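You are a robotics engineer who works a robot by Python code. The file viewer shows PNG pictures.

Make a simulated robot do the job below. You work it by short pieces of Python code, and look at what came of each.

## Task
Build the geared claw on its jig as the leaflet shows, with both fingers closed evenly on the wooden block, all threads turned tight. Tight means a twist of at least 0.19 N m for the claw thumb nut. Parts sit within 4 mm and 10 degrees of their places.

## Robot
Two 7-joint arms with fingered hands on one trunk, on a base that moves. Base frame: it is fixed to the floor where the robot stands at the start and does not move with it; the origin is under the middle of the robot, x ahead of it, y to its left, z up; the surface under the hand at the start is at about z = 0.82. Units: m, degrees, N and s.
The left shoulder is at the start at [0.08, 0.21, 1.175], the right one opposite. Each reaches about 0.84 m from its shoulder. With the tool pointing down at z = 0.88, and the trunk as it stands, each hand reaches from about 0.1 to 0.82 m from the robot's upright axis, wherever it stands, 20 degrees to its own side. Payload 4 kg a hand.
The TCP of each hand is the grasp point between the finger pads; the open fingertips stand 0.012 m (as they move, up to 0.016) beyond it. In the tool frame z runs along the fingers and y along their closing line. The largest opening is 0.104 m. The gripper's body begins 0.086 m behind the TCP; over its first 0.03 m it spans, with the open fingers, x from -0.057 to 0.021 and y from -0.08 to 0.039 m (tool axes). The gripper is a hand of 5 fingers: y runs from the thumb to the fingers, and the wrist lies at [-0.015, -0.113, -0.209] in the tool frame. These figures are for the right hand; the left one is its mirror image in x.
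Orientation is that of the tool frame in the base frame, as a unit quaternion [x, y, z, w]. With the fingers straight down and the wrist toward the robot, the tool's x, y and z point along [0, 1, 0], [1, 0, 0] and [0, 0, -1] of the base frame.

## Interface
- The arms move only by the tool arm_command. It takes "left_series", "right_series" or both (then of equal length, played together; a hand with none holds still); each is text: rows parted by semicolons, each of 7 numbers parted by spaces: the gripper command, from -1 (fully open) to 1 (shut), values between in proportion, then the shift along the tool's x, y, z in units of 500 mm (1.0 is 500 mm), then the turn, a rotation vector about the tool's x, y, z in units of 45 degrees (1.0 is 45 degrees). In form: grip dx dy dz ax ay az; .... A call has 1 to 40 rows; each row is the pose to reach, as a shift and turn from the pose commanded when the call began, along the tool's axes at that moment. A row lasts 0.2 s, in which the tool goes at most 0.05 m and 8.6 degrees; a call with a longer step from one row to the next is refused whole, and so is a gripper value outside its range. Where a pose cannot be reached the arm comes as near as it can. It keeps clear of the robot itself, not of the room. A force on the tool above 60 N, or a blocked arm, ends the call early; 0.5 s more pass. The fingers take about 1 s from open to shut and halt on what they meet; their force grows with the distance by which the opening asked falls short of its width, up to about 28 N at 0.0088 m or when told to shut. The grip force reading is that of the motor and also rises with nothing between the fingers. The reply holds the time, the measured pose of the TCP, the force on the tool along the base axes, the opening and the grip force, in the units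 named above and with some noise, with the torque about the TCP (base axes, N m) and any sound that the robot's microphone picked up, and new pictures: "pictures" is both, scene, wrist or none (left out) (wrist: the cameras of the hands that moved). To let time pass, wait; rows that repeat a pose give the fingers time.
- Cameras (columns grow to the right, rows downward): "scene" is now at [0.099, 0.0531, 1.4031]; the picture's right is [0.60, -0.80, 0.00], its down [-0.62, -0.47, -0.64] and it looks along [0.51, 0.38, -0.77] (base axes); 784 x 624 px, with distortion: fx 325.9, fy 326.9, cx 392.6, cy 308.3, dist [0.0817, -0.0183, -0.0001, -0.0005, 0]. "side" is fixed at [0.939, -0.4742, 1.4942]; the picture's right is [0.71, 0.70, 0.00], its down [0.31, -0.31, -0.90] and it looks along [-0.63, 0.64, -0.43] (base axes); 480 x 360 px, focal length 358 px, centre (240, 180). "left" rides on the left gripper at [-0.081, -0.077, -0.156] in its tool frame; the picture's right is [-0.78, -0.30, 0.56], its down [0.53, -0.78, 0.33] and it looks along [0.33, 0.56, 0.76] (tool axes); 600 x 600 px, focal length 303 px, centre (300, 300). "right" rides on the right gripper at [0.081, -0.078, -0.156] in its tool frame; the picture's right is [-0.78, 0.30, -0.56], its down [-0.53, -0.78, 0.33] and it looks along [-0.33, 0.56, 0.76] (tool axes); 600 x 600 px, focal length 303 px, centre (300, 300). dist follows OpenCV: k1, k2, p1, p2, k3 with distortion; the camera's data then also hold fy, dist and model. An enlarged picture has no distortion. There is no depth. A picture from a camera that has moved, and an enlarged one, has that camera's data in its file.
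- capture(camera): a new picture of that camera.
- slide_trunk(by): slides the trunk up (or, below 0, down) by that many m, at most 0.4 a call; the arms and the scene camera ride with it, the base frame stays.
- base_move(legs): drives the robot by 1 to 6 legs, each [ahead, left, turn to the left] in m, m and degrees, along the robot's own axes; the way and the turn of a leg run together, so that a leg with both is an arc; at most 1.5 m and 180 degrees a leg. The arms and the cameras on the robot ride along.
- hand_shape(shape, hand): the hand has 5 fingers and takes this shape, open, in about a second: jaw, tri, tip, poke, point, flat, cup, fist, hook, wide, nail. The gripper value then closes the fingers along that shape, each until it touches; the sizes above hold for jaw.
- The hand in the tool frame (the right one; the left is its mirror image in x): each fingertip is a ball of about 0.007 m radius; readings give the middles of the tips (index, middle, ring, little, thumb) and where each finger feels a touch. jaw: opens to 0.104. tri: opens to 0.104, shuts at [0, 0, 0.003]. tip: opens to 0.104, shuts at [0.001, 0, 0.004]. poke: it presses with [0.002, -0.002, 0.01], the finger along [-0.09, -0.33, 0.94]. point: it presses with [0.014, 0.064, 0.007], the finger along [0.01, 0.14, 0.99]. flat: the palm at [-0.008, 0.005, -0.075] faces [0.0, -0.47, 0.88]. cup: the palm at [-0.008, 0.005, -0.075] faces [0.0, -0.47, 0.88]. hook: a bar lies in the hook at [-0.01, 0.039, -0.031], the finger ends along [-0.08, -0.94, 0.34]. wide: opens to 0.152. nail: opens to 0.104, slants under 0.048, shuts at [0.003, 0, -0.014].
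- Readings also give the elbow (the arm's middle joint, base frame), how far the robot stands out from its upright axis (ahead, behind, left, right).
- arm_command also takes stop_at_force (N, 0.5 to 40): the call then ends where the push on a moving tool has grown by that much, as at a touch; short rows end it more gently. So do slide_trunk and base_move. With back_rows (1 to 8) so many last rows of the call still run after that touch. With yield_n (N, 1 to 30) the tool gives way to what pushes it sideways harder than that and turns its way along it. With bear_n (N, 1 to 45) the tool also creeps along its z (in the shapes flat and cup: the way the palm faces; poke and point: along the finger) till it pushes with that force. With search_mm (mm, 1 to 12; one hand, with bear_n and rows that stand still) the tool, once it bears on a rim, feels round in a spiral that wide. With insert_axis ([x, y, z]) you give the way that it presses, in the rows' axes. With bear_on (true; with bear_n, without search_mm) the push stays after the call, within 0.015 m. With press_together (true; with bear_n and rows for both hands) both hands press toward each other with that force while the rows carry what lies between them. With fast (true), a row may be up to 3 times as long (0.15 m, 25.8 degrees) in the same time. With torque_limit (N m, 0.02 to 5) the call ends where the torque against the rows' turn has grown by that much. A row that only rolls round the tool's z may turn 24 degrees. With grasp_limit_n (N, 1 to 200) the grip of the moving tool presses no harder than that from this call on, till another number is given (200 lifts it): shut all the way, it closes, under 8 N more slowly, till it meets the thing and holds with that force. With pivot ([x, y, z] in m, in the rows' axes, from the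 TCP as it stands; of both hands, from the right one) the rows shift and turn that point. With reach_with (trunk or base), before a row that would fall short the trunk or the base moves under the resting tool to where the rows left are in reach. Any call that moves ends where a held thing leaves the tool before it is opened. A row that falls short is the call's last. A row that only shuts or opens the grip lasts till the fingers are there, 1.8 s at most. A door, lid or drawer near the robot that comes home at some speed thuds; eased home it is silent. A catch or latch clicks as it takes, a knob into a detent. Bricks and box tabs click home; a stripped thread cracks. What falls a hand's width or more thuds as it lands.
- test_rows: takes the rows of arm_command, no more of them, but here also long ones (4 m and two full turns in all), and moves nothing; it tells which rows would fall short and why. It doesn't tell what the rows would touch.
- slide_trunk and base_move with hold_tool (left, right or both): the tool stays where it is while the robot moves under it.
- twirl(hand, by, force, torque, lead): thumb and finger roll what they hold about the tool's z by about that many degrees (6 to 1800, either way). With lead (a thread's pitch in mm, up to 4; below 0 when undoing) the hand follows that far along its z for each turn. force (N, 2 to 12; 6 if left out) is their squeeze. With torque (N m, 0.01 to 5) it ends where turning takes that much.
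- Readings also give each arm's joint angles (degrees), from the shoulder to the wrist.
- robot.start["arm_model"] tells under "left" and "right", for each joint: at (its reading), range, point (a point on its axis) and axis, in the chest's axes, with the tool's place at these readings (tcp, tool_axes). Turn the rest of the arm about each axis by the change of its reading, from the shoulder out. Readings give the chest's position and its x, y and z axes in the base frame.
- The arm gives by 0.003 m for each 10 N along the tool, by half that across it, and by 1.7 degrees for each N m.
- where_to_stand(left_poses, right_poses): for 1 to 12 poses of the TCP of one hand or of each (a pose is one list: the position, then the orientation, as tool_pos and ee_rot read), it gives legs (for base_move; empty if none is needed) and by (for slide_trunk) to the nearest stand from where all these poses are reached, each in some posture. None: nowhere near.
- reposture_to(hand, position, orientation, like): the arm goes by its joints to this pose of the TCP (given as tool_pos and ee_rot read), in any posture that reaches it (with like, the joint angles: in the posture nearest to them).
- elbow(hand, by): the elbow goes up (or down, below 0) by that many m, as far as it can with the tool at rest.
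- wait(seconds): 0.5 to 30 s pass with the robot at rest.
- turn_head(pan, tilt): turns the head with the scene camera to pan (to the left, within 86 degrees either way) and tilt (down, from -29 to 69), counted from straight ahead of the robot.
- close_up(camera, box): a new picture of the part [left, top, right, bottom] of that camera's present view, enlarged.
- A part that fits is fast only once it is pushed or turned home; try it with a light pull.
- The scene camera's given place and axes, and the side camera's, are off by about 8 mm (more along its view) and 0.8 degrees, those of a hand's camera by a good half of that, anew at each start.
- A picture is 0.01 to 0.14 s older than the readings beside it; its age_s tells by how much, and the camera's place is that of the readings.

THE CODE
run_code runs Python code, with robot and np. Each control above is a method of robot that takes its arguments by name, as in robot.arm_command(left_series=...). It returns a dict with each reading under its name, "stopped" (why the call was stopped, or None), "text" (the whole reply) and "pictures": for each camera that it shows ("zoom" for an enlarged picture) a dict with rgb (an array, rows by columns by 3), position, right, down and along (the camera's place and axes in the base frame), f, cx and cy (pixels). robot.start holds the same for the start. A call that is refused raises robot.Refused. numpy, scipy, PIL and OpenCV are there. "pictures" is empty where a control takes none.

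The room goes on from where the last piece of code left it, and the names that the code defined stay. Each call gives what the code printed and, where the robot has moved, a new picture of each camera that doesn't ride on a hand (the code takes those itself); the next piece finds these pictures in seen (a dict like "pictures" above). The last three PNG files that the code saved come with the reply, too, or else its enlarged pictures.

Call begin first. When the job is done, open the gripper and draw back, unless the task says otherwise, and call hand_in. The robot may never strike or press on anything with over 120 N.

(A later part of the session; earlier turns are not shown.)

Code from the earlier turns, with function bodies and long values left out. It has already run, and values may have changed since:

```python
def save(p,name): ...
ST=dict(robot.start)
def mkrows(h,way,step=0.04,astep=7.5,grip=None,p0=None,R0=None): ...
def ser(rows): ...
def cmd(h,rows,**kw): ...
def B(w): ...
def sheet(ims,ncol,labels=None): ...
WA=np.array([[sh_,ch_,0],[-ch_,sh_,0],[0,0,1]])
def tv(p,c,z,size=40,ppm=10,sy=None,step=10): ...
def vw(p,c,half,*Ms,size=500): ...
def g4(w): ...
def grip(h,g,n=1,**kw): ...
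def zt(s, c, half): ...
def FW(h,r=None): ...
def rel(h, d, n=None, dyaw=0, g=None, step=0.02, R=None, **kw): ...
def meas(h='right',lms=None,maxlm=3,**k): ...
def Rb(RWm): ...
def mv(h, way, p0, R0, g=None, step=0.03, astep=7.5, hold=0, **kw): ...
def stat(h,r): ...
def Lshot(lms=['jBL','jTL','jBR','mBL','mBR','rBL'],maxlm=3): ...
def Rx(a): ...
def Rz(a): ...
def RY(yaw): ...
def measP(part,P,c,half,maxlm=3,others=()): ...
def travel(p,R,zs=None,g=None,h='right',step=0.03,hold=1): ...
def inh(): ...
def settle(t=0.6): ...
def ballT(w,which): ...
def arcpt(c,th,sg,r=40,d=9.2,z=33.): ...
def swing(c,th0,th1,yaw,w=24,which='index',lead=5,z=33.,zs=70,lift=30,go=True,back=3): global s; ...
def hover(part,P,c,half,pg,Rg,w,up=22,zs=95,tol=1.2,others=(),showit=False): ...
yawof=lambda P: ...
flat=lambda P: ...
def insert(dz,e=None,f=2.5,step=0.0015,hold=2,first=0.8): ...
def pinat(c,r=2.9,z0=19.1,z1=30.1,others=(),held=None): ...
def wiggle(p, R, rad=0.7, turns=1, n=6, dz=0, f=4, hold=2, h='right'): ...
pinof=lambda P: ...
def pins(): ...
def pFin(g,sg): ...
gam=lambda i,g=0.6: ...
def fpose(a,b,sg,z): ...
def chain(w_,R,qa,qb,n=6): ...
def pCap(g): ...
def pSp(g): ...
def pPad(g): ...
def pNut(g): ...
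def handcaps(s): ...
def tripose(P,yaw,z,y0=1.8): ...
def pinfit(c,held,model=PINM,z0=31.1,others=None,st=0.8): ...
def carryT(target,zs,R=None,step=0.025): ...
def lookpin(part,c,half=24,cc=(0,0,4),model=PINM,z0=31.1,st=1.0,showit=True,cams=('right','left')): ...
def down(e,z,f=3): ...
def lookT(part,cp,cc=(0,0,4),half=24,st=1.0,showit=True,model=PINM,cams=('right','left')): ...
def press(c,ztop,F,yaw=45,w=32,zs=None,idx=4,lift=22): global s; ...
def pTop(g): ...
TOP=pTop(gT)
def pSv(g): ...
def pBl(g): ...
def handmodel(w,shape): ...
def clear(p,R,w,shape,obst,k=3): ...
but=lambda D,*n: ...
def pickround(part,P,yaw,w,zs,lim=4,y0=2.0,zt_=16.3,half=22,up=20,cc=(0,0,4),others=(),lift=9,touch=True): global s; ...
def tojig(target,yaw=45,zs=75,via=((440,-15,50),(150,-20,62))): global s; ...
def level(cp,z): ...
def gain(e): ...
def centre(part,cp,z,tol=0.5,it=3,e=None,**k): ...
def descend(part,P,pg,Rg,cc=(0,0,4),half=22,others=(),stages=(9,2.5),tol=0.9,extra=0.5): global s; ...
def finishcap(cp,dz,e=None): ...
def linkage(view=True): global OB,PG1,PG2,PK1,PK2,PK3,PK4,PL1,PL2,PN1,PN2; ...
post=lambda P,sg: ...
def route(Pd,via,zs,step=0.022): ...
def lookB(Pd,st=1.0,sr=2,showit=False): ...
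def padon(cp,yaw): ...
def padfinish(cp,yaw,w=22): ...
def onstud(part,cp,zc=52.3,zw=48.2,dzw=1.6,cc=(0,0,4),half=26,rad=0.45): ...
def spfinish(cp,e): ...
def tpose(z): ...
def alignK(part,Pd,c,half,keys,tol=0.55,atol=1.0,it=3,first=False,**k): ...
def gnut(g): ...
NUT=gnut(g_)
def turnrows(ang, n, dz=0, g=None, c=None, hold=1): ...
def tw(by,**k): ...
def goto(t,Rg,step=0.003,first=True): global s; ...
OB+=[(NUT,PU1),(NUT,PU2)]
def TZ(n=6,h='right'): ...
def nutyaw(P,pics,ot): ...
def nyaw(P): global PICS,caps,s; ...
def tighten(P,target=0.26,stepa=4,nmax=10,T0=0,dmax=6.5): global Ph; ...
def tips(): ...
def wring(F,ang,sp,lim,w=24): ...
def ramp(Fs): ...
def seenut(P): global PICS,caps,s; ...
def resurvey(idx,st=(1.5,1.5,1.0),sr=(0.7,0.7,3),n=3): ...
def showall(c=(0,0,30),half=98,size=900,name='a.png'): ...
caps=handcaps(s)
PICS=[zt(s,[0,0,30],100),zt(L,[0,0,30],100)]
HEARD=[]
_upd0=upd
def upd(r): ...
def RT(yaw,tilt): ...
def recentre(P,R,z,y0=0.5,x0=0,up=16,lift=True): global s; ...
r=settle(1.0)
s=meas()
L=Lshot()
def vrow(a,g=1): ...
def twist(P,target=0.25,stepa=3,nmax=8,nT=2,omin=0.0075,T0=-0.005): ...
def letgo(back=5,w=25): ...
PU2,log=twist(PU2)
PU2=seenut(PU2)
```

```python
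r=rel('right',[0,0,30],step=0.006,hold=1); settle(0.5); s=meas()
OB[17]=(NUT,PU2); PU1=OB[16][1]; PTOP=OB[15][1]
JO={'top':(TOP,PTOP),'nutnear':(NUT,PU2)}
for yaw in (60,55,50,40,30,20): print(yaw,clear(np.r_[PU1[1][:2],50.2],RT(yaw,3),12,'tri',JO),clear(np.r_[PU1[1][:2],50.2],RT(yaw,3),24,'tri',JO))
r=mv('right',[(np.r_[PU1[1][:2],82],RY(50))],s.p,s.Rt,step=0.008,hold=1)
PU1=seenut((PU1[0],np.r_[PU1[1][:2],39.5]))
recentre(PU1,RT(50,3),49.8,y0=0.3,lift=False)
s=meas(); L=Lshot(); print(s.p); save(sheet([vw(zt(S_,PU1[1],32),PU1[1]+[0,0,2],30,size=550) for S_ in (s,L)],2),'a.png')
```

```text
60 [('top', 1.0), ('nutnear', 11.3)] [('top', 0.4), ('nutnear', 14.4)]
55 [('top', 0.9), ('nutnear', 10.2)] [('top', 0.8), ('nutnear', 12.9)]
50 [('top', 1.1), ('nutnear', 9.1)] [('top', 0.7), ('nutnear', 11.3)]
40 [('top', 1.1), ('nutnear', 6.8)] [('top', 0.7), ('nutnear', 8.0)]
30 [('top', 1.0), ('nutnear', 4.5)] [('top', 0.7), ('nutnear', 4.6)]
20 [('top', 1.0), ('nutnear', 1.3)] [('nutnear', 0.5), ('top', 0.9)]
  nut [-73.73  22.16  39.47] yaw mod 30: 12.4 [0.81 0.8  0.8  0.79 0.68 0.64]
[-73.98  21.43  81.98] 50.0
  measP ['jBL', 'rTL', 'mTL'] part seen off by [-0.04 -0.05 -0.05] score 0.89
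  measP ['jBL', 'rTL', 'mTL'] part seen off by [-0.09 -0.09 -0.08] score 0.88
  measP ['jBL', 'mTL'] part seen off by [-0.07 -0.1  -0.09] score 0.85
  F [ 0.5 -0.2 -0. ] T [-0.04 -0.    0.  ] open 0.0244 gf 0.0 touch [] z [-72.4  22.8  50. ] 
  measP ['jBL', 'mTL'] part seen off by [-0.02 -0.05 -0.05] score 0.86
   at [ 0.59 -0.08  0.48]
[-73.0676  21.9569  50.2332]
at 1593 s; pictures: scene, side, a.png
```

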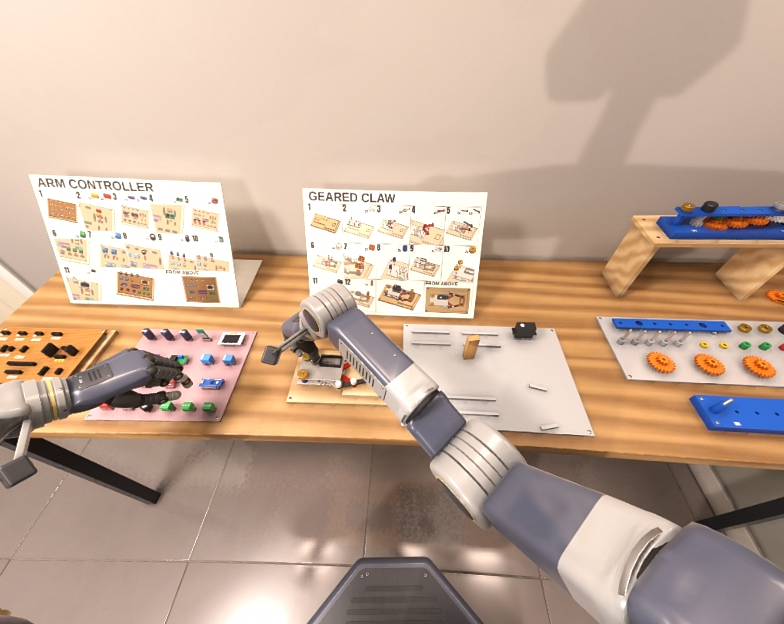

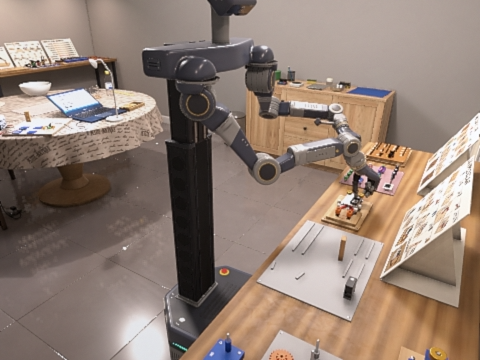

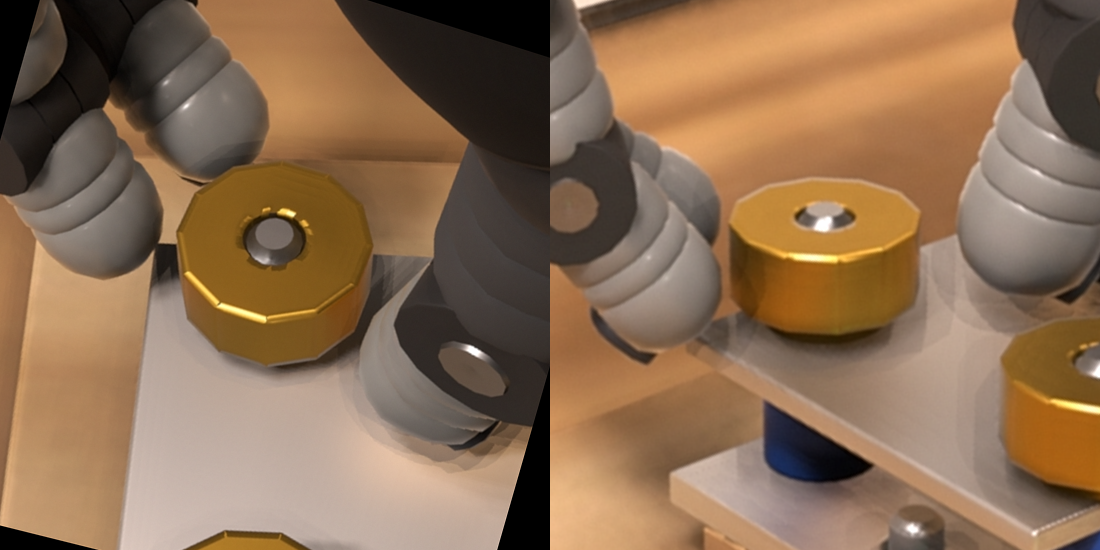

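```python
def ramp(Fs=(4,7,10,13,16,19,22)):
    for F in Fs:
        r=grip('right',1,2,grasp_limit_n=F); print('   ',F,'open',ST['right_opening'],'gf',ST['right_grasp_force'],FW('right',r).round(1),tips())
        if ST['right_opening']<0.0088: break
    r=settle(0.5); stat('right',r)
ramp()
if ST['right_opening']>0.008:
    PU1,log=twist(PU1,nmax=8); letgo(4 if log[-1]>0.1 else 0.01)
else: letgo(0.01)
PU1=seenut(PU1)
```

```text
4 open 0.0138 gf 2.6 [-0.2  0.2  0.3] [[7.9, 15.3, 4.0], [-9.0, 13.5, 3.6], [0.3, -14.6, 3.0]]
    7 open 0.0138 gf 5.1 [0.2 0.8 0.1] [[9.1, 13.4, 4.2], [-8.7, 13.9, 2.6], [0.3, -14.6, 3.0]]
    10 open 0.0127 gf 7.1 [ 0.3  1.3 -0.1] [[9.1, 13.4, 4.2], [-9.0, 13.4, 4.3], [0.3, -14.6, 3.0]]
    13 open 0.0128 gf 9.1 [0.  0.9 0.2] [[9.1, 13.4, 4.2], [-9.0, 13.4, 4.3], [0.3, -14.6, 3.0]]
    16 open 0.0128 gf 11.3 [-0.2  1.   0.1] [[9.1, 13.4, 4.2], [-10.6, 12.7, 4.5], [0.3, -13.4, 3.8]]
    19 open 0.0117 gf 19.4 [ 0.1  0.4 -0. ] [[9.5, 10.9, 2.8], [-9.2, 11.1, 3.2], [-0.5, -12.1, 2.6]]
    22 open 0.0109 gf 21.8 [ 1.6 -0.7  0. ] [[9.5, 10.9, 2.8], [-9.7, 10.6, 2.4], [0.3, -11.1, 2.4]]
  F [ 1.5 -1.1  0.2] T [0.02 0.03 0.05] open 0.0107 gf 22.1 touch [(0, [7.3, 8.9, 2.7]), (1, [-7.7, 7.7, 2.6]), (4, [1.2, -7.1, 1.8])] z [-72.6  22.5  50.3] 
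  turned 3 Tz 0.128 Txy [0. 0.] F [ 1.1 -2.7 -0.1] open 0.0106 gf 22.6 [[9.1, 10.2, 3.4], [-9.7, 10.6, 2.4], [-1.3, -11.8, 2.4]] nut [-73.8  22.1  39.5] 8.8 (0.86) 
  turned 6 Tz 0.128 Txy [-0.02  0.01] F [ 0.8 -3.1 -0.1] open 0.0102 gf 22.0 [[9.1, 10.2, 3.4], [-9.7, 10.6, 2.4], [-0.4, -12.5, 2.0]] nut [-73.8  22.1  39.5] 9.9 (0.88) 
  turned 9 Tz 0.135 Txy [-0.02  0.02] F [ 1.4 -1.4 -0.5] open 0.0101 gf 22.4 [[7.7, 12.2, 2.9], [-9.3, 9.2, 2.3], [-1.0, -12.9, 2.6]] nut [-73.7  22.2  39.5] 10.2 (0.84) 
  turned 12 Tz 0.138 Txy [-0.04  0.07] F [ 2.1 -1.2  0.2] open 0.01 gf 22.1 [[7.7, 12.2, 2.9], [-9.3, 9.2, 2.3], [-0.9, -13.3, 1.9]] nut [-73.8  22.2  39.5] 10.0 (0.86) 
  turned 15 Tz 0.052 Txy [-0.01  0.03] F [ 1.  -2.1  0.2] open 0.01 gf 22.4 [[8.4, 11.2, 3.6], [-9.2, 9.6, 2.7], [4.8, -10.8, 1.5]] nut [-73.9  22.7  39.5] 11.0 (0.83) 
  turned 18 Tz -0.042 Txy [ 0.   -0.01] F [-0.6 -2.4  0.2] open 0.0105 gf 21.6 [[8.4, 11.2, 3.6], [-9.1, 10.4, 2.3], [1.8, -11.7, 2.2]] nut [-73.4  23.7  39.6] 14.1 (0.83) 
  turned 21 Tz -0.075 Txy [ 0.01 -0.02] F [-1.4 -2.3  0.2] open 0.0105 gf 21.6 [[9.1, 10.9, 3.1], [-8.9, 12.1, 2.6], [0.7, -10.6, 1.6]] nut [-73.2  24.1  39.6] 4.4 (0.85) 
  turned 24 Tz -0.092 Txy [0.03 0.02] F [-1.8 -0.3 -0.2] open 0.01 gf 21.7 [[8.6, 9.5, 2.0], [-8.4, 11.9, 3.6], [0.7, -12.4, 1.8]] nut [-73.2  23.8  39.6] 9.0 (0.85) 
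  F [-2.8 -0.1  0. ] T [ 0.02 -0.   -0.09] open 0.01 gf 21.4 touch [(0, [7.2, 7.8, 3.4]), (1, [-7.1, 10.1, 3.8]), (4, [0.1, -7.5, 2.6])] z [-73.4  23.1  51.8] 
  F [-0.4 -0.3 -0. ] T [-0.02  0.05 -0.03] open 0.0265 gf 0.1 touch [] z [-73.3  22.4  51.6] 
  nut [-73.65  22.4   39.41] yaw mod 30: 12.6 [0.77 0.76 0.72 0.63 0.63 0.58]
[-72.86  22.07  51.26] 26.5
at 1611 s; pictures: scene, side, a.png
```

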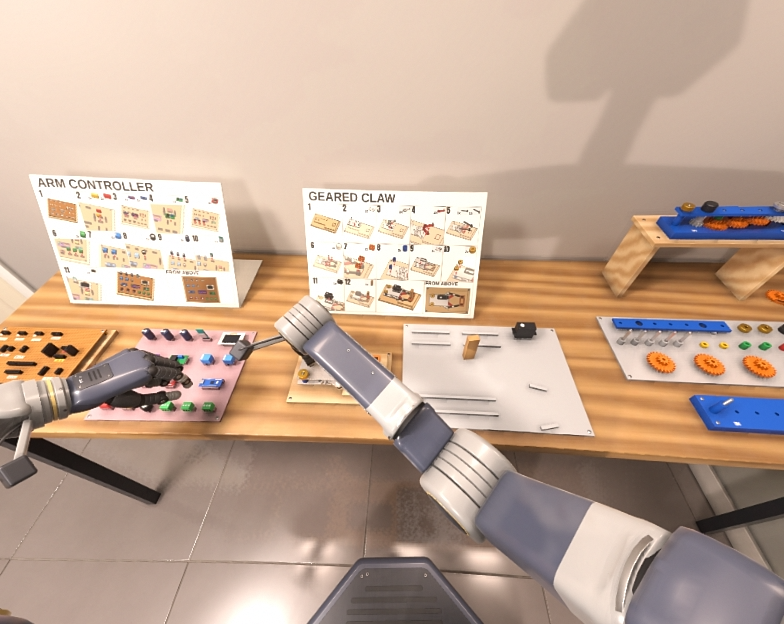

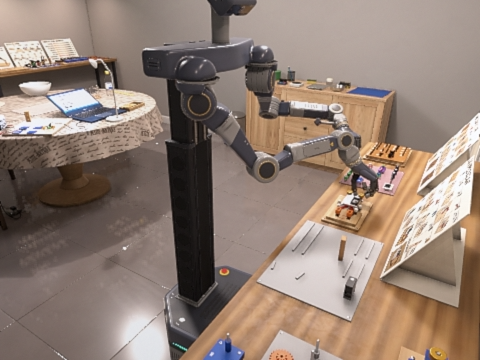

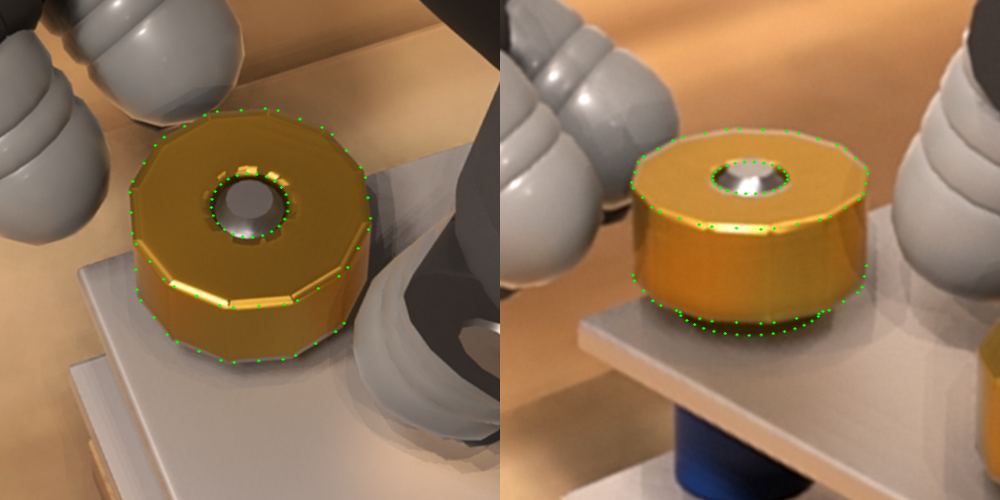

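```python
r=rel('right',[0,0,40],step=0.006,hold=1); settle(0.5); s=meas()
for yaw in (150,140,130,120,115,110):
    c=np.r_[PU1[1][:2],50.0]
    rows=mkrows('right',[(B(c+[0,0,40]),Rb(RY(80))),(B(c+[0,0,40]),Rb(RT(yaw,-3))),(B(c),Rb(RT(yaw,-3)))],0.03,7.5)
    print(yaw,clear(c,RT(yaw,-3),12,'tri',JO),clear(c,RT(yaw,-3),24,'tri',JO),robot.test_rows(right_series=ser(rows))['text'].split('\n')[0][:300])
```

```text
150 [('top', 0.9), ('nutnear', 1.9)] [('nutnear', 0.1), ('top', 2.0)] right hand would fall short: row 14, 15, 16, 17, 18, 19, 20 (row 14: joint 4 at its end (1 is at the shoulder); short by 0.001 m and 7.0 degrees; no clear posture reaches the last pose from here; it does with the base 0.2 m ahead and 0.0 to the left; with reach_with the robot looks for a place from 
140 [('top', 0.9), ('nutnear', 3.7)] [('top', 0.6), ('nutnear', 2.2)] right hand would fall short: row 14, 15, 16, 17, 18, 19 (row 14: joint 4 at its end (1 is at the shoulder); short by 0.002 m and 4.0 degrees; no clear posture reaches the last pose from here; it does with the base 0.1 m ahead and 0.0 to the left and the trunk moved by -0.15; it does with the tool tu
130 [('top', 0.9), ('nutnear', 7.0)] [('top', 0.5), ('nutnear', 5.9)] right hand would fall short: row 14, 15, 16, 17 (row 14: joint 4 at its end (1 is at the shoulder); short by 0.001 m and 7.0 degrees; no clear posture reaches the last pose from here; it does with the base 0.071 m ahead and 0.071 to the left; it does with the tool turned by [24.0, -18.0, -2.0] degre
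120 [('top', 0.5), ('nutnear', 10.8)] [('top', -0.4), ('nutnear', 10.7)] right hand would fall short: row 14, 15, 16 (row 14: joint 4 at its end (1 is at the shoulder); short by 0.002 m and 4.0 degrees; the last pose is in reach with the trunk moved by -0.1 m; with reach_with the robot looks for a place from which the rows are in reach)
115 [('top', -0.6), ('nutnear', 12.9)] [('top', -1.0), ('nutnear', 13.2)] right hand would fall short: row 14, 15 (row 14: joint 4 at its end (1 is at the shoulder); short by 0.009 m and 0.0 degrees; the last pose is in reach with the trunk moved by -0.05 m; with reach_with the robot looks for a place from which the rows are in reach)
110 [('top', -0.5), ('nutnear', 14.5)] [('top', -1.3), ('nutnear', 15.4)] every row is in reach
at 1614 s; pictures: scene, side, 5406_zoom.png, 5407_zoom.png, 5408_zoom.png
```

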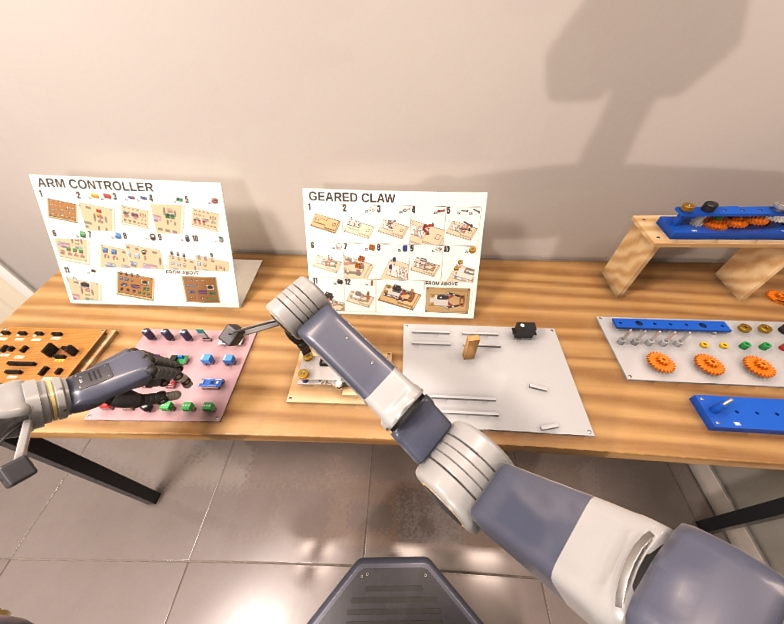

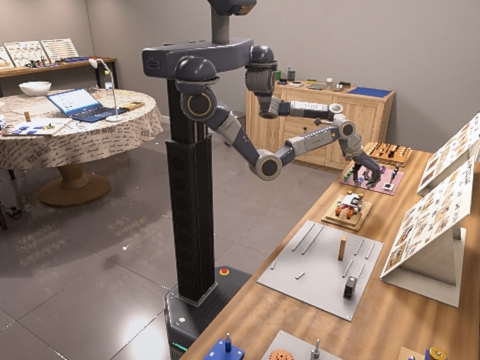

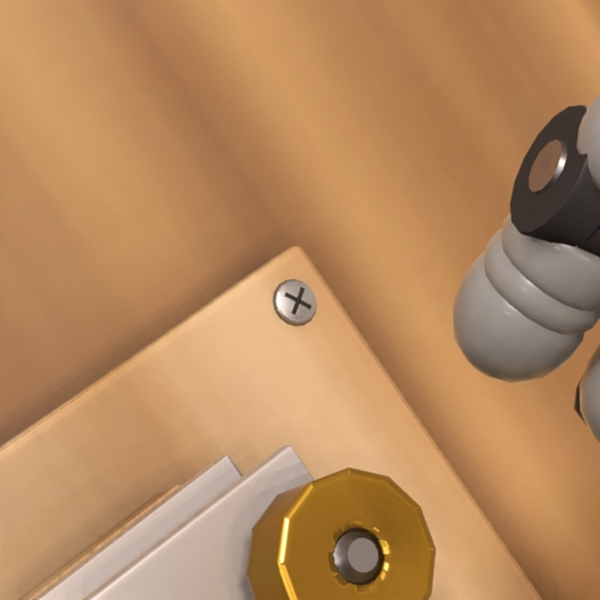

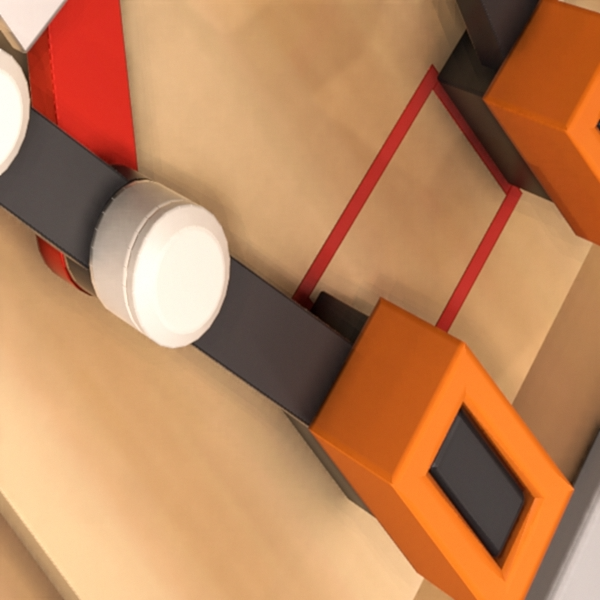

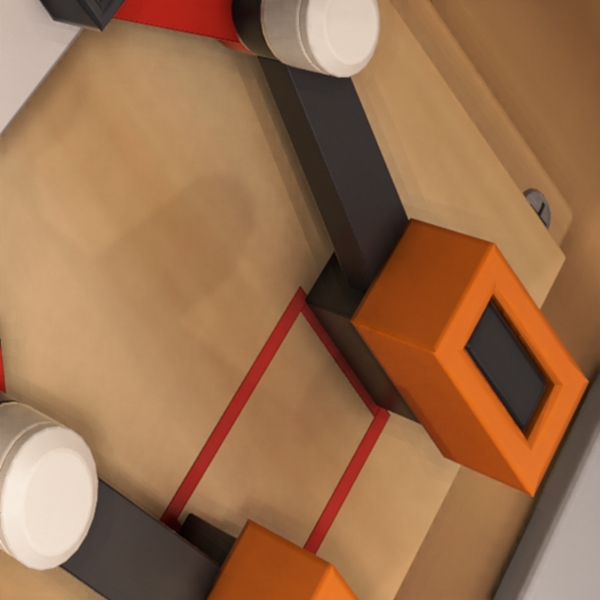

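```python
r=grip('right',g4(21),4); settle(0.5); s=meas(); print(tips())
r=mv('right',[(np.r_[PU1[1][:2],75],RY(52))],s.p,s.Rt,step=0.008,hold=1); PU1=seenut(PU1)
recentre(PU1,RT(52,4),49.6,y0=0.3,lift=False)
r=mv('right',[(s.p+[0,0,-2.4],s.Rt)],s.p,s.Rt,step=0.0003,hold=2,stop_at_force=0.9); r=settle(0.5); stat('right',r)
s=meas(); L=Lshot(); print(s.p,tips()); save(sheet([vw(zt(S_,PU1[1],32),PU1[1]+[0,0,2],30,size=550) for S_ in (s,L)],2),'a.png')
```

```text
[[7.7, 16.7, 3.8], [-8.6, 16.4, 3.9], [-0.3, -18.7, 3.5]]
  nut [-73.66  22.27  39.46] yaw mod 30: 13.7 [0.8  0.79 0.79 0.78 0.71 0.63]
[-73.66  23.15  75.93] 51.8
  measP ['jBL', 'rTL', 'mTL'] part seen off by [-0.06 -0.03 -0.04] score 0.88
  measP ['jBL', 'mTL'] part seen off by [-0.08 -0.14 -0.12] score 0.88
  measP ['jBL'] part seen off by [-0.05 -0.08 -0.1 ] score 0.88
  F [-0.1  0.1  0. ] T [0. 0. 0.] open 0.0195 gf 0.0 touch [] z [-72.5  21.1  51.3] 
  measP ['jBL'] part seen off by [ 0.09 -0.11 -0.12] score 0.85
   at [ 0.33 -0.14  0.43]
  F [-0.  -0.1  1. ] T [-0.    0.03  0.  ] open 0.0196 gf 0.1 touch [] z [-73.6  23.7  48.8] 
[-73.2981  22.0837  48.2426] [[8.4, 18.2, 4.9], [-8.6, 16.4, 3.9], [-0.3, -18.7, 3.5]]
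at 1627 s; pictures: scene, side, a.png
```

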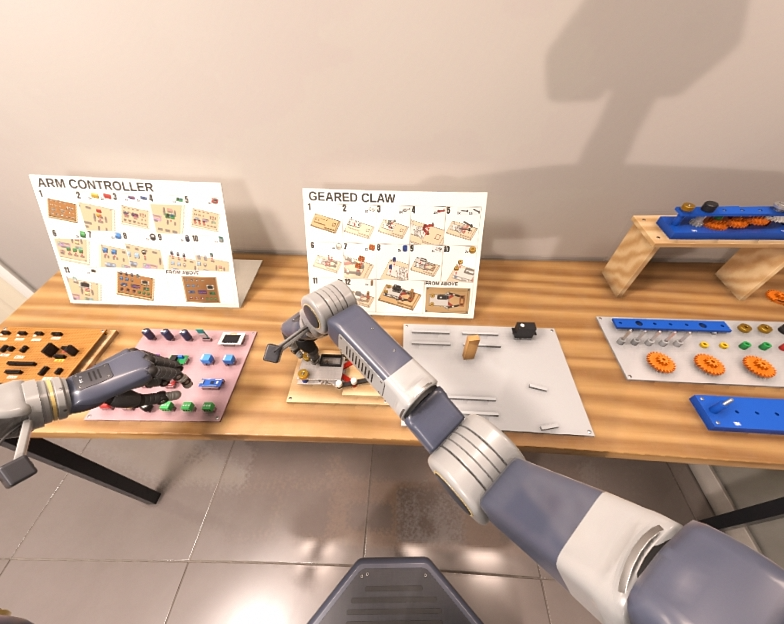

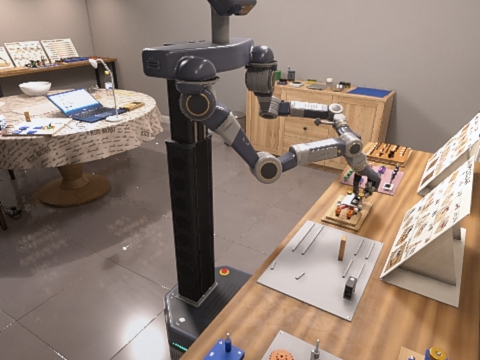

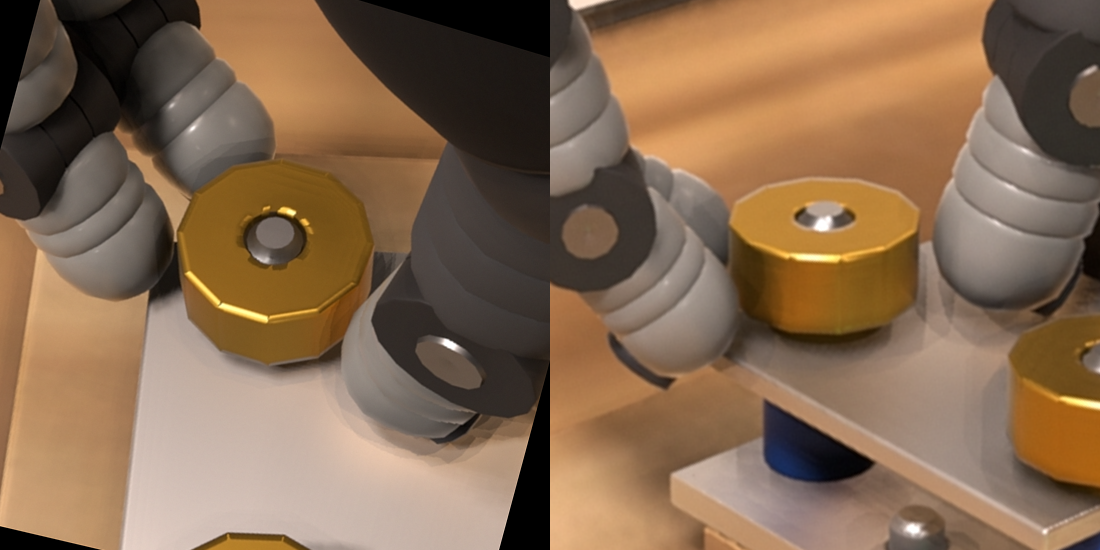

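```python
def twist(P,target=0.25,stepa=3,nmax=8,nT=2,omin=0.0075,T0=-0.005):
    tot=0; log=[]
    for i in range(nmax):
        r=cmd('right',[vrow(stepa)]); tot+=stepa; t1=(np.array(r['right_ft_torque'])@WA)[2]
        T,F=TZ(nT); tz=(T[2]*nT+t1)/(nT+1)-T0; log.append(tz); P,sc=nyaw(P)
        print('  turned',tot,'Tz %.3f'%tz,'Txy',T[:2].round(2),'F',F.round(1),'open',ST['right_opening'],'gf',ST['right_grasp_force'],tips(),'nut',P[1].round(1),'%.1f (%.2f)'%(np.degrees(np.arctan2(P[0][1,0],P[0][0,0])),sc),'z %.1f'%s.p[2],r['stopped'] or '')
        if tz>=target or np.linalg.norm(F)>8 or ST['right_opening']<omin or (len(log)>1 and tz>0.19 and tz-log[-2]<0.012) or (max(log)>0.08 and tz<max(log)-0.04): break
    return P,log
r=rel('right',[0,0,0.5],n=1,hold=2); r=settle(0.5); stat('right',r); s=meas(); print(s.p)
ramp()
if ST['right_opening']>0.008:
    PU1,log=twist(PU1,nmax=8); letgo(4 if log[-1]>0.1 else 0.01,w=21)
else: letgo(0.01,w=21)
PU1=seenut(PU1)
```

```text
F [ 0.1 -0.   0.2] T [-0.01 -0.01 -0.02] open 0.0196 gf 0.1 touch [] z [-73.6  23.8  49. ] 
[-73.2863  22.1451  48.427 ]
    4 open 0.0091 gf 2.6 [-0.8  0.9  0.8] [[10.7, 13.2, 4.8], [-8.6, 13.5, 4.4], [0.1, -14.9, 3.9]]
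    7 open 0.0086 gf 7.0 [-1.5  0.2  1.6] [[9.1, 12.5, 4.8], [-9.8, 11.7, 2.9], [0.1, -12.1, 3.2]]
  F [-1.5 -0.3  2. ] T [-0.01  0.08  0.07] open 0.0089 gf 6.8 touch [(1, [-7.6, 8.4, 3.2]), (4, [0.3, -8.2, 1.7])] z [-73.9  22.2  49.3] 
  turned 3 Tz 0.052 Txy [-0.    0.06] F [-2.1 -1.   3. ] open 0.0067 gf 6.9 [[9.1, 12.5, 4.8], [-9.3, 10.8, 2.7], [-0.5, -11.7, 3.7]] nut [-73.7  22.1  39.4] 10.5 (0.85) z 49.3 
  F [-2.2 -0.6  2.1] T [-0.01  0.08  0.05] open 0.0067 gf 7.2 touch [(0, [5.8, 9.1, 4.5]), (1, [-7.7, 7.5, 2.4]), (4, [0.0, -8.8, 2.9])] z [-73.5  22.4  49.2] 
  F [-0.4  0.   1. ] T [ 0.01  0.01 -0.03] open 0.0209 gf 0.0 touch [] z [-73.7  22.6  48.4] 
  nut [-73.75  22.04  39.52] yaw mod 30: 11.6 [0.78 0.77 0.77 0.73 0.66 0.62]
[-73.41  22.1   48.14] 49.5
at 1635 s; pictures: scene, side, a.png
```

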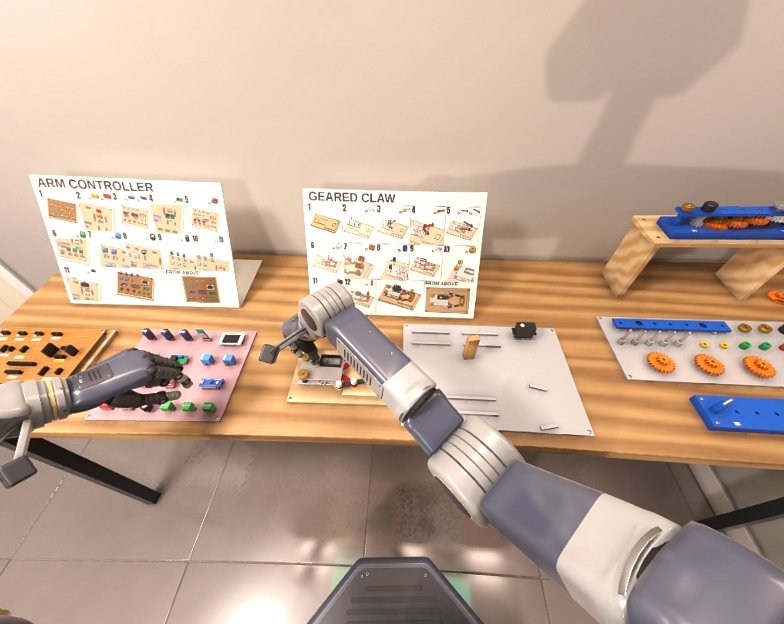

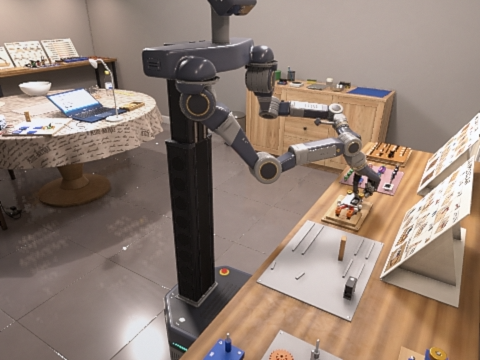

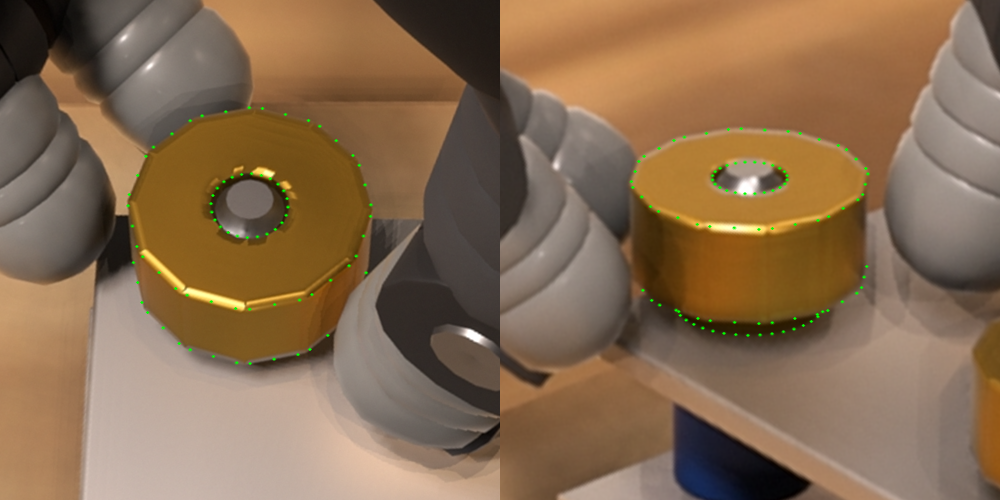

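```python
recentre(PU1,RT(50,-3),51.0,y0=0.8,lift=True)
print(s.p,tips())
```

```text
measP ['jBL', 'jTL', 'mTL'] part seen off by [0.12 0.12 0.05] score 0.87
  measP ['jBL'] part seen off by [ 0.07 -0.06 -0.15] score 0.87
  measP ['jBL'] part seen off by [ 0.08  0.02 -0.11] score 0.87
  F [ 0.3 -0.2 -0.3] T [ 0.01  0.01 -0.01] open 0.0209 gf 0.0 touch [] z [-73.3  22.   50.7] 
  measP ['jBL'] part seen off by [ 0.04  0.01 -0.05] score 0.87
   at [ 0.05 -0.13  1.  ]
[-72.9415  21.2835  51.9971] [[9.0, 17.5, 4.5], [-8.8, 17.5, 3.1], [0.0, -19.3, 3.0]]
at 1643 s; pictures: scene, side, 5529_zoom.png, 5530_zoom.png, 5531_zoom.png
```

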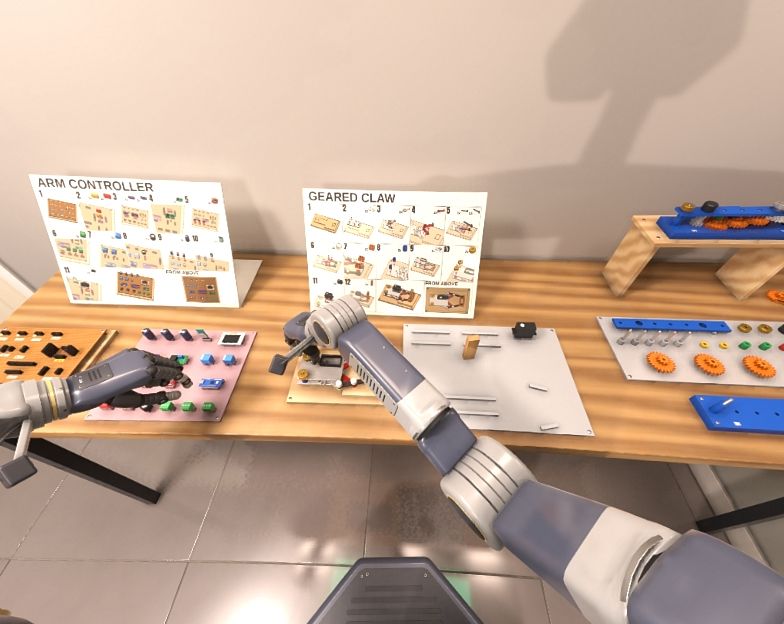

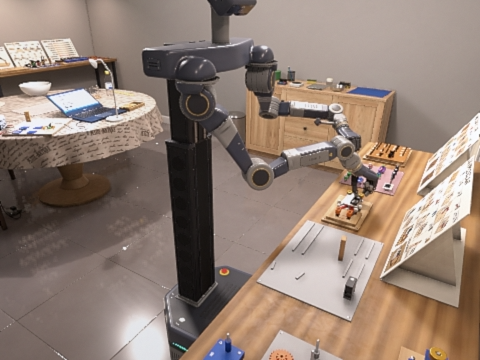

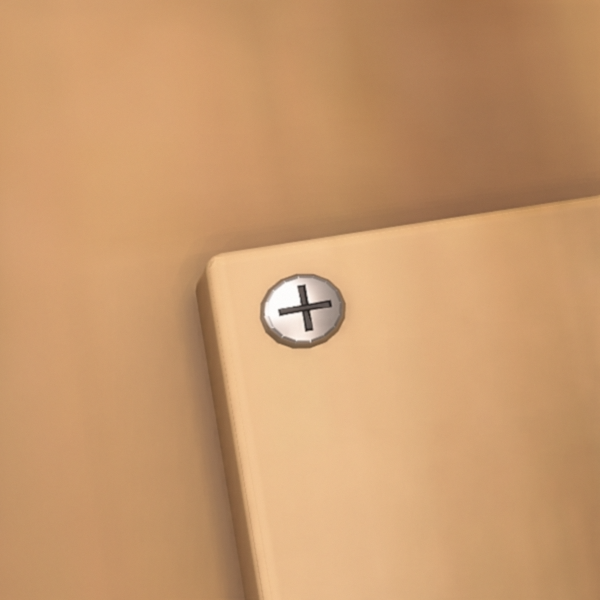

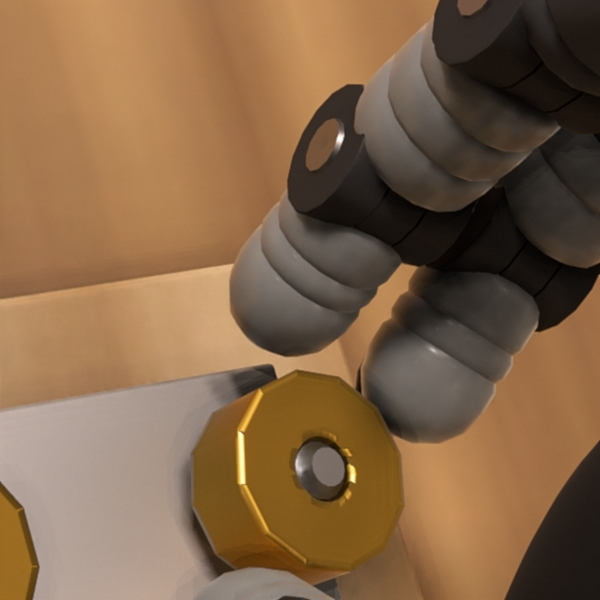

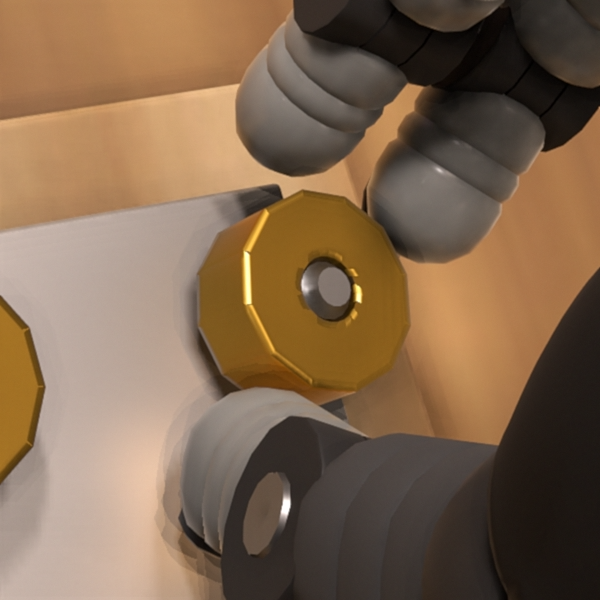

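```python
r=rel('right',[0,0,-0.8],n=2,hold=2); r=settle(0.6); stat('right',r); s=meas(); print(s.p)
assert FW('right',r)[2]<0.7
ramp()
if ST['right_opening']>0.0085 and ST['right_grasp_force']>18:
    PU1,log=twist(PU1,nmax=8); letgo(4 if log[-1]>0.1 else 0.01,w=21)
else: letgo(0.01,w=21)
PU1=seenut(PU1)
```

```text
F [ 0.3 -0.1  0.5] T [-0.01 -0.02 -0.01] open 0.0209 gf 0.1 touch [] z [-72.3  22.1  51.5] 
[-72.826  21.303  50.875]
    4 open 0.0133 gf 4.0 [-0.6  0.2  0.2] [[8.1, 14.2, 4.7], [-8.8, 15.2, 3.8], [-0.3, -15.3, 3.0]]
    7 open 0.0128 gf 6.4 [-0.1 -0.2 -0.4] [[10.1, 13.1, 4.2], [-9.2, 12.9, 4.1], [-0.3, -15.3, 3.0]]
    10 open 0.012 gf 10.1 [-0.1  0.1  0.2] [[9.4, 13.1, 3.9], [-9.2, 12.9, 4.1], [-0.3, -15.3, 3.0]]
    13 open 0.0114 gf 13.1 [-0.4 -0.5 -0.3] [[9.4, 13.1, 3.9], [-9.2, 12.9, 4.1], [0.2, -13.7, 2.9]]
    16 open 0.0111 gf 15.9 [ 0.1 -0.5 -0.2] [[9.4, 13.1, 3.9], [-9.2, 12.9, 4.1], [-0.8, -13.9, 3.3]]
    19 open 0.011 gf 18.5 [ 0.4 -0.1 -0.3] [[8.7, 12.6, 3.6], [-7.8, 13.0, 4.8], [-0.1, -14.9, 2.9]]
    22 open 0.0104 gf 22.2 [0.8 0.5 0. ] [[10.3, 12.2, 3.6], [-7.8, 13.0, 4.8], [0.1, -12.5, 1.2]]
  F [0.9 0.6 0.1] T [ 0.05 -0.    0.08] open 0.0101 gf 22.0 touch [(0, [6.5, 9.8, 3.4]), (1, [-5.0, 9.8, 5.0]), (4, [1.1, -8.7, 2.8])] z [-72.4  22.   51.2] 
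  turned 3 Tz 0.082 Txy [0.01 0.01] F [0.8 0.3 0.2] open 0.0101 gf 21.7 [[9.0, 12.1, 4.0], [-7.8, 13.0, 4.8], [-0.5, -12.4, 3.4]] nut [-73.8  22.1  39.5] 8.8 (0.90) z 51.2 
  turned 6 Tz 0.108 Txy [0.   0.01] F [-0.7 -0.5 -0.2] open 0.0101 gf 22.3 [[9.0, 12.1, 4.0], [-7.5, 13.4, 3.8], [0.9, -14.0, 3.5]] nut [-73.8  22.   39.5] 5.6 (0.85) z 51.2 
  turned 9 Tz 0.112 Txy [-0.01 -0.01] F [-3.3 -3.2  0.2] open 0.0097 gf 21.9 [[9.9, 8.7, 2.4], [-10.4, 14.1, 3.6], [3.1, -11.5, 2.0]] nut [-73.6  22.7  39.6] 9.6 (0.84) z 51.9 
  turned 12 Tz 0.062 Txy [0.   0.01] F [-4.7 -4.5  0.4] open 0.0103 gf 21.6 [[8.7, 8.6, 2.9], [-9.0, 14.0, 3.8], [2.7, -10.7, 2.2]] nut [-73.6  22.9  39.6] 10.1 (0.84) z 51.6 
  F [-4.7 -4.  -0.1] T [-0.03  0.01 -0.01] open 0.0102 gf 22.1 touch [(0, [3.4, 6.6, 2.7]), (1, [-7.0, 10.2, 4.1]), (4, [0.0, -7.0, 1.7])] z [-75.3  20.4  52.3] 
  F [-0.3 -0.4 -0.2] T [0.01 0.01 0.05] open 0.0205 gf 0.1 touch [] z [-76.1  19.2  52. ] 
  nut [-73.74  22.14  39.47] yaw mod 30: 10.8 [0.76 0.76 0.75 0.72 0.68 0.65]
[-76.12  18.72  52.27] 38.2
at 1659 s; pictures: scene, side, a.png
```

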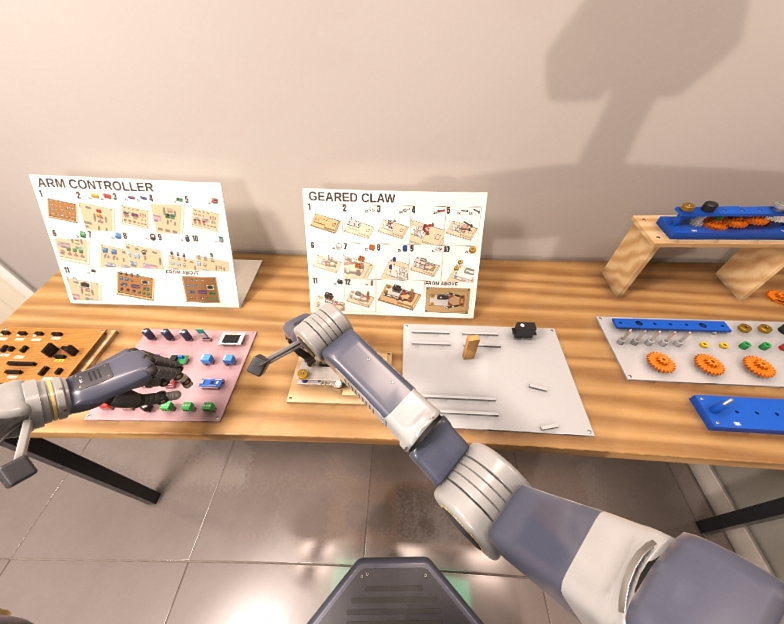

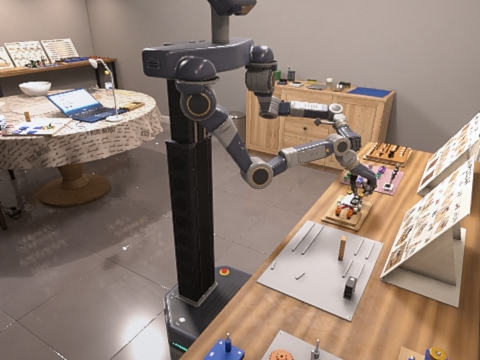

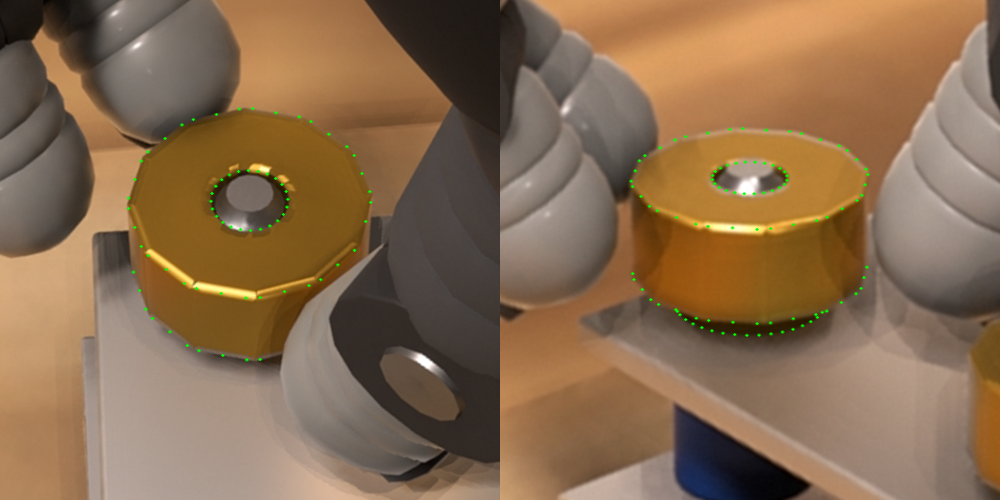

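```python
def twist2(P,target=0.25,stepa=3,nmax=6,nT=1,omin=0.0085,T0=-0.005,fmax=4.5):
    global s,caps,PICS
    tot=0; log=[]; ims=[]; L=Lshot()
    for i in range(nmax+1):
        if i: r=cmd('right',[vrow(stepa)]); tot+=stepa
        T,F=TZ(2); tz=T[2]-T0; log.append(tz)
        s=meas(); caps=handcaps(s); PICS=[zt(s,P[1],16),zt(L,P[1],16)]
        print('  turned',tot,'Tz %.3f'%tz,'Txy',T[:2].round(2),'F',F.round(1),'open',ST['right_opening'],'gf',ST['right_grasp_force'],tips(),'tcp',s.p.round(1))
        P=nutyaw(P,PICS,[]); ims.append(np.vstack([tv(PICS[0],P[1],P[1][2]+9,26,10,step=100),vw(PICS[1],P[1]+[0,0,4],14,size=260)]))
        if tz>=target or np.linalg.norm(F)>fmax or ST['right_opening']<omin or (max(log)>0.08 and tz<max(log)-0.05): break
    save(np.hstack(ims),'b.png'); return P,log
r=rel('right',[0,0,14],step=0.004,hold=1); settle(0.5); s=meas()
recentre(PU1,RT(44,-3),51.0,y0=0.8,x0=0.8,lift=False); print(s.p)
```

```text
measP ['jBL', 'jTL', 'rTL'] part seen off by [0.04 0.03 0.01] score 0.89
  measP ['jBL', 'rTL', 'mTL'] part seen off by [-0.01 -0.05 -0.05] score 0.89
  measP ['jBL', 'rTL', 'mTL'] part seen off by [-0.03 -0.05 -0.06] score 0.89
  F [0.3 0.1 0.1] T [ 0.02 -0.01 -0.02] open 0.0205 gf 0.1 touch [] z [-72.7  22.8  52.3] 
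  measP ['jBL', 'mTL'] part seen off by [-0.01 -0.06 -0.06] score 0.88
   at [-0.21  0.22  0.84]
[-72.691   22.2158  51.8447]
at 1667 s; pictures: scene, side, 5636_zoom.png, 5637_zoom.png, 5638_zoom.png
```

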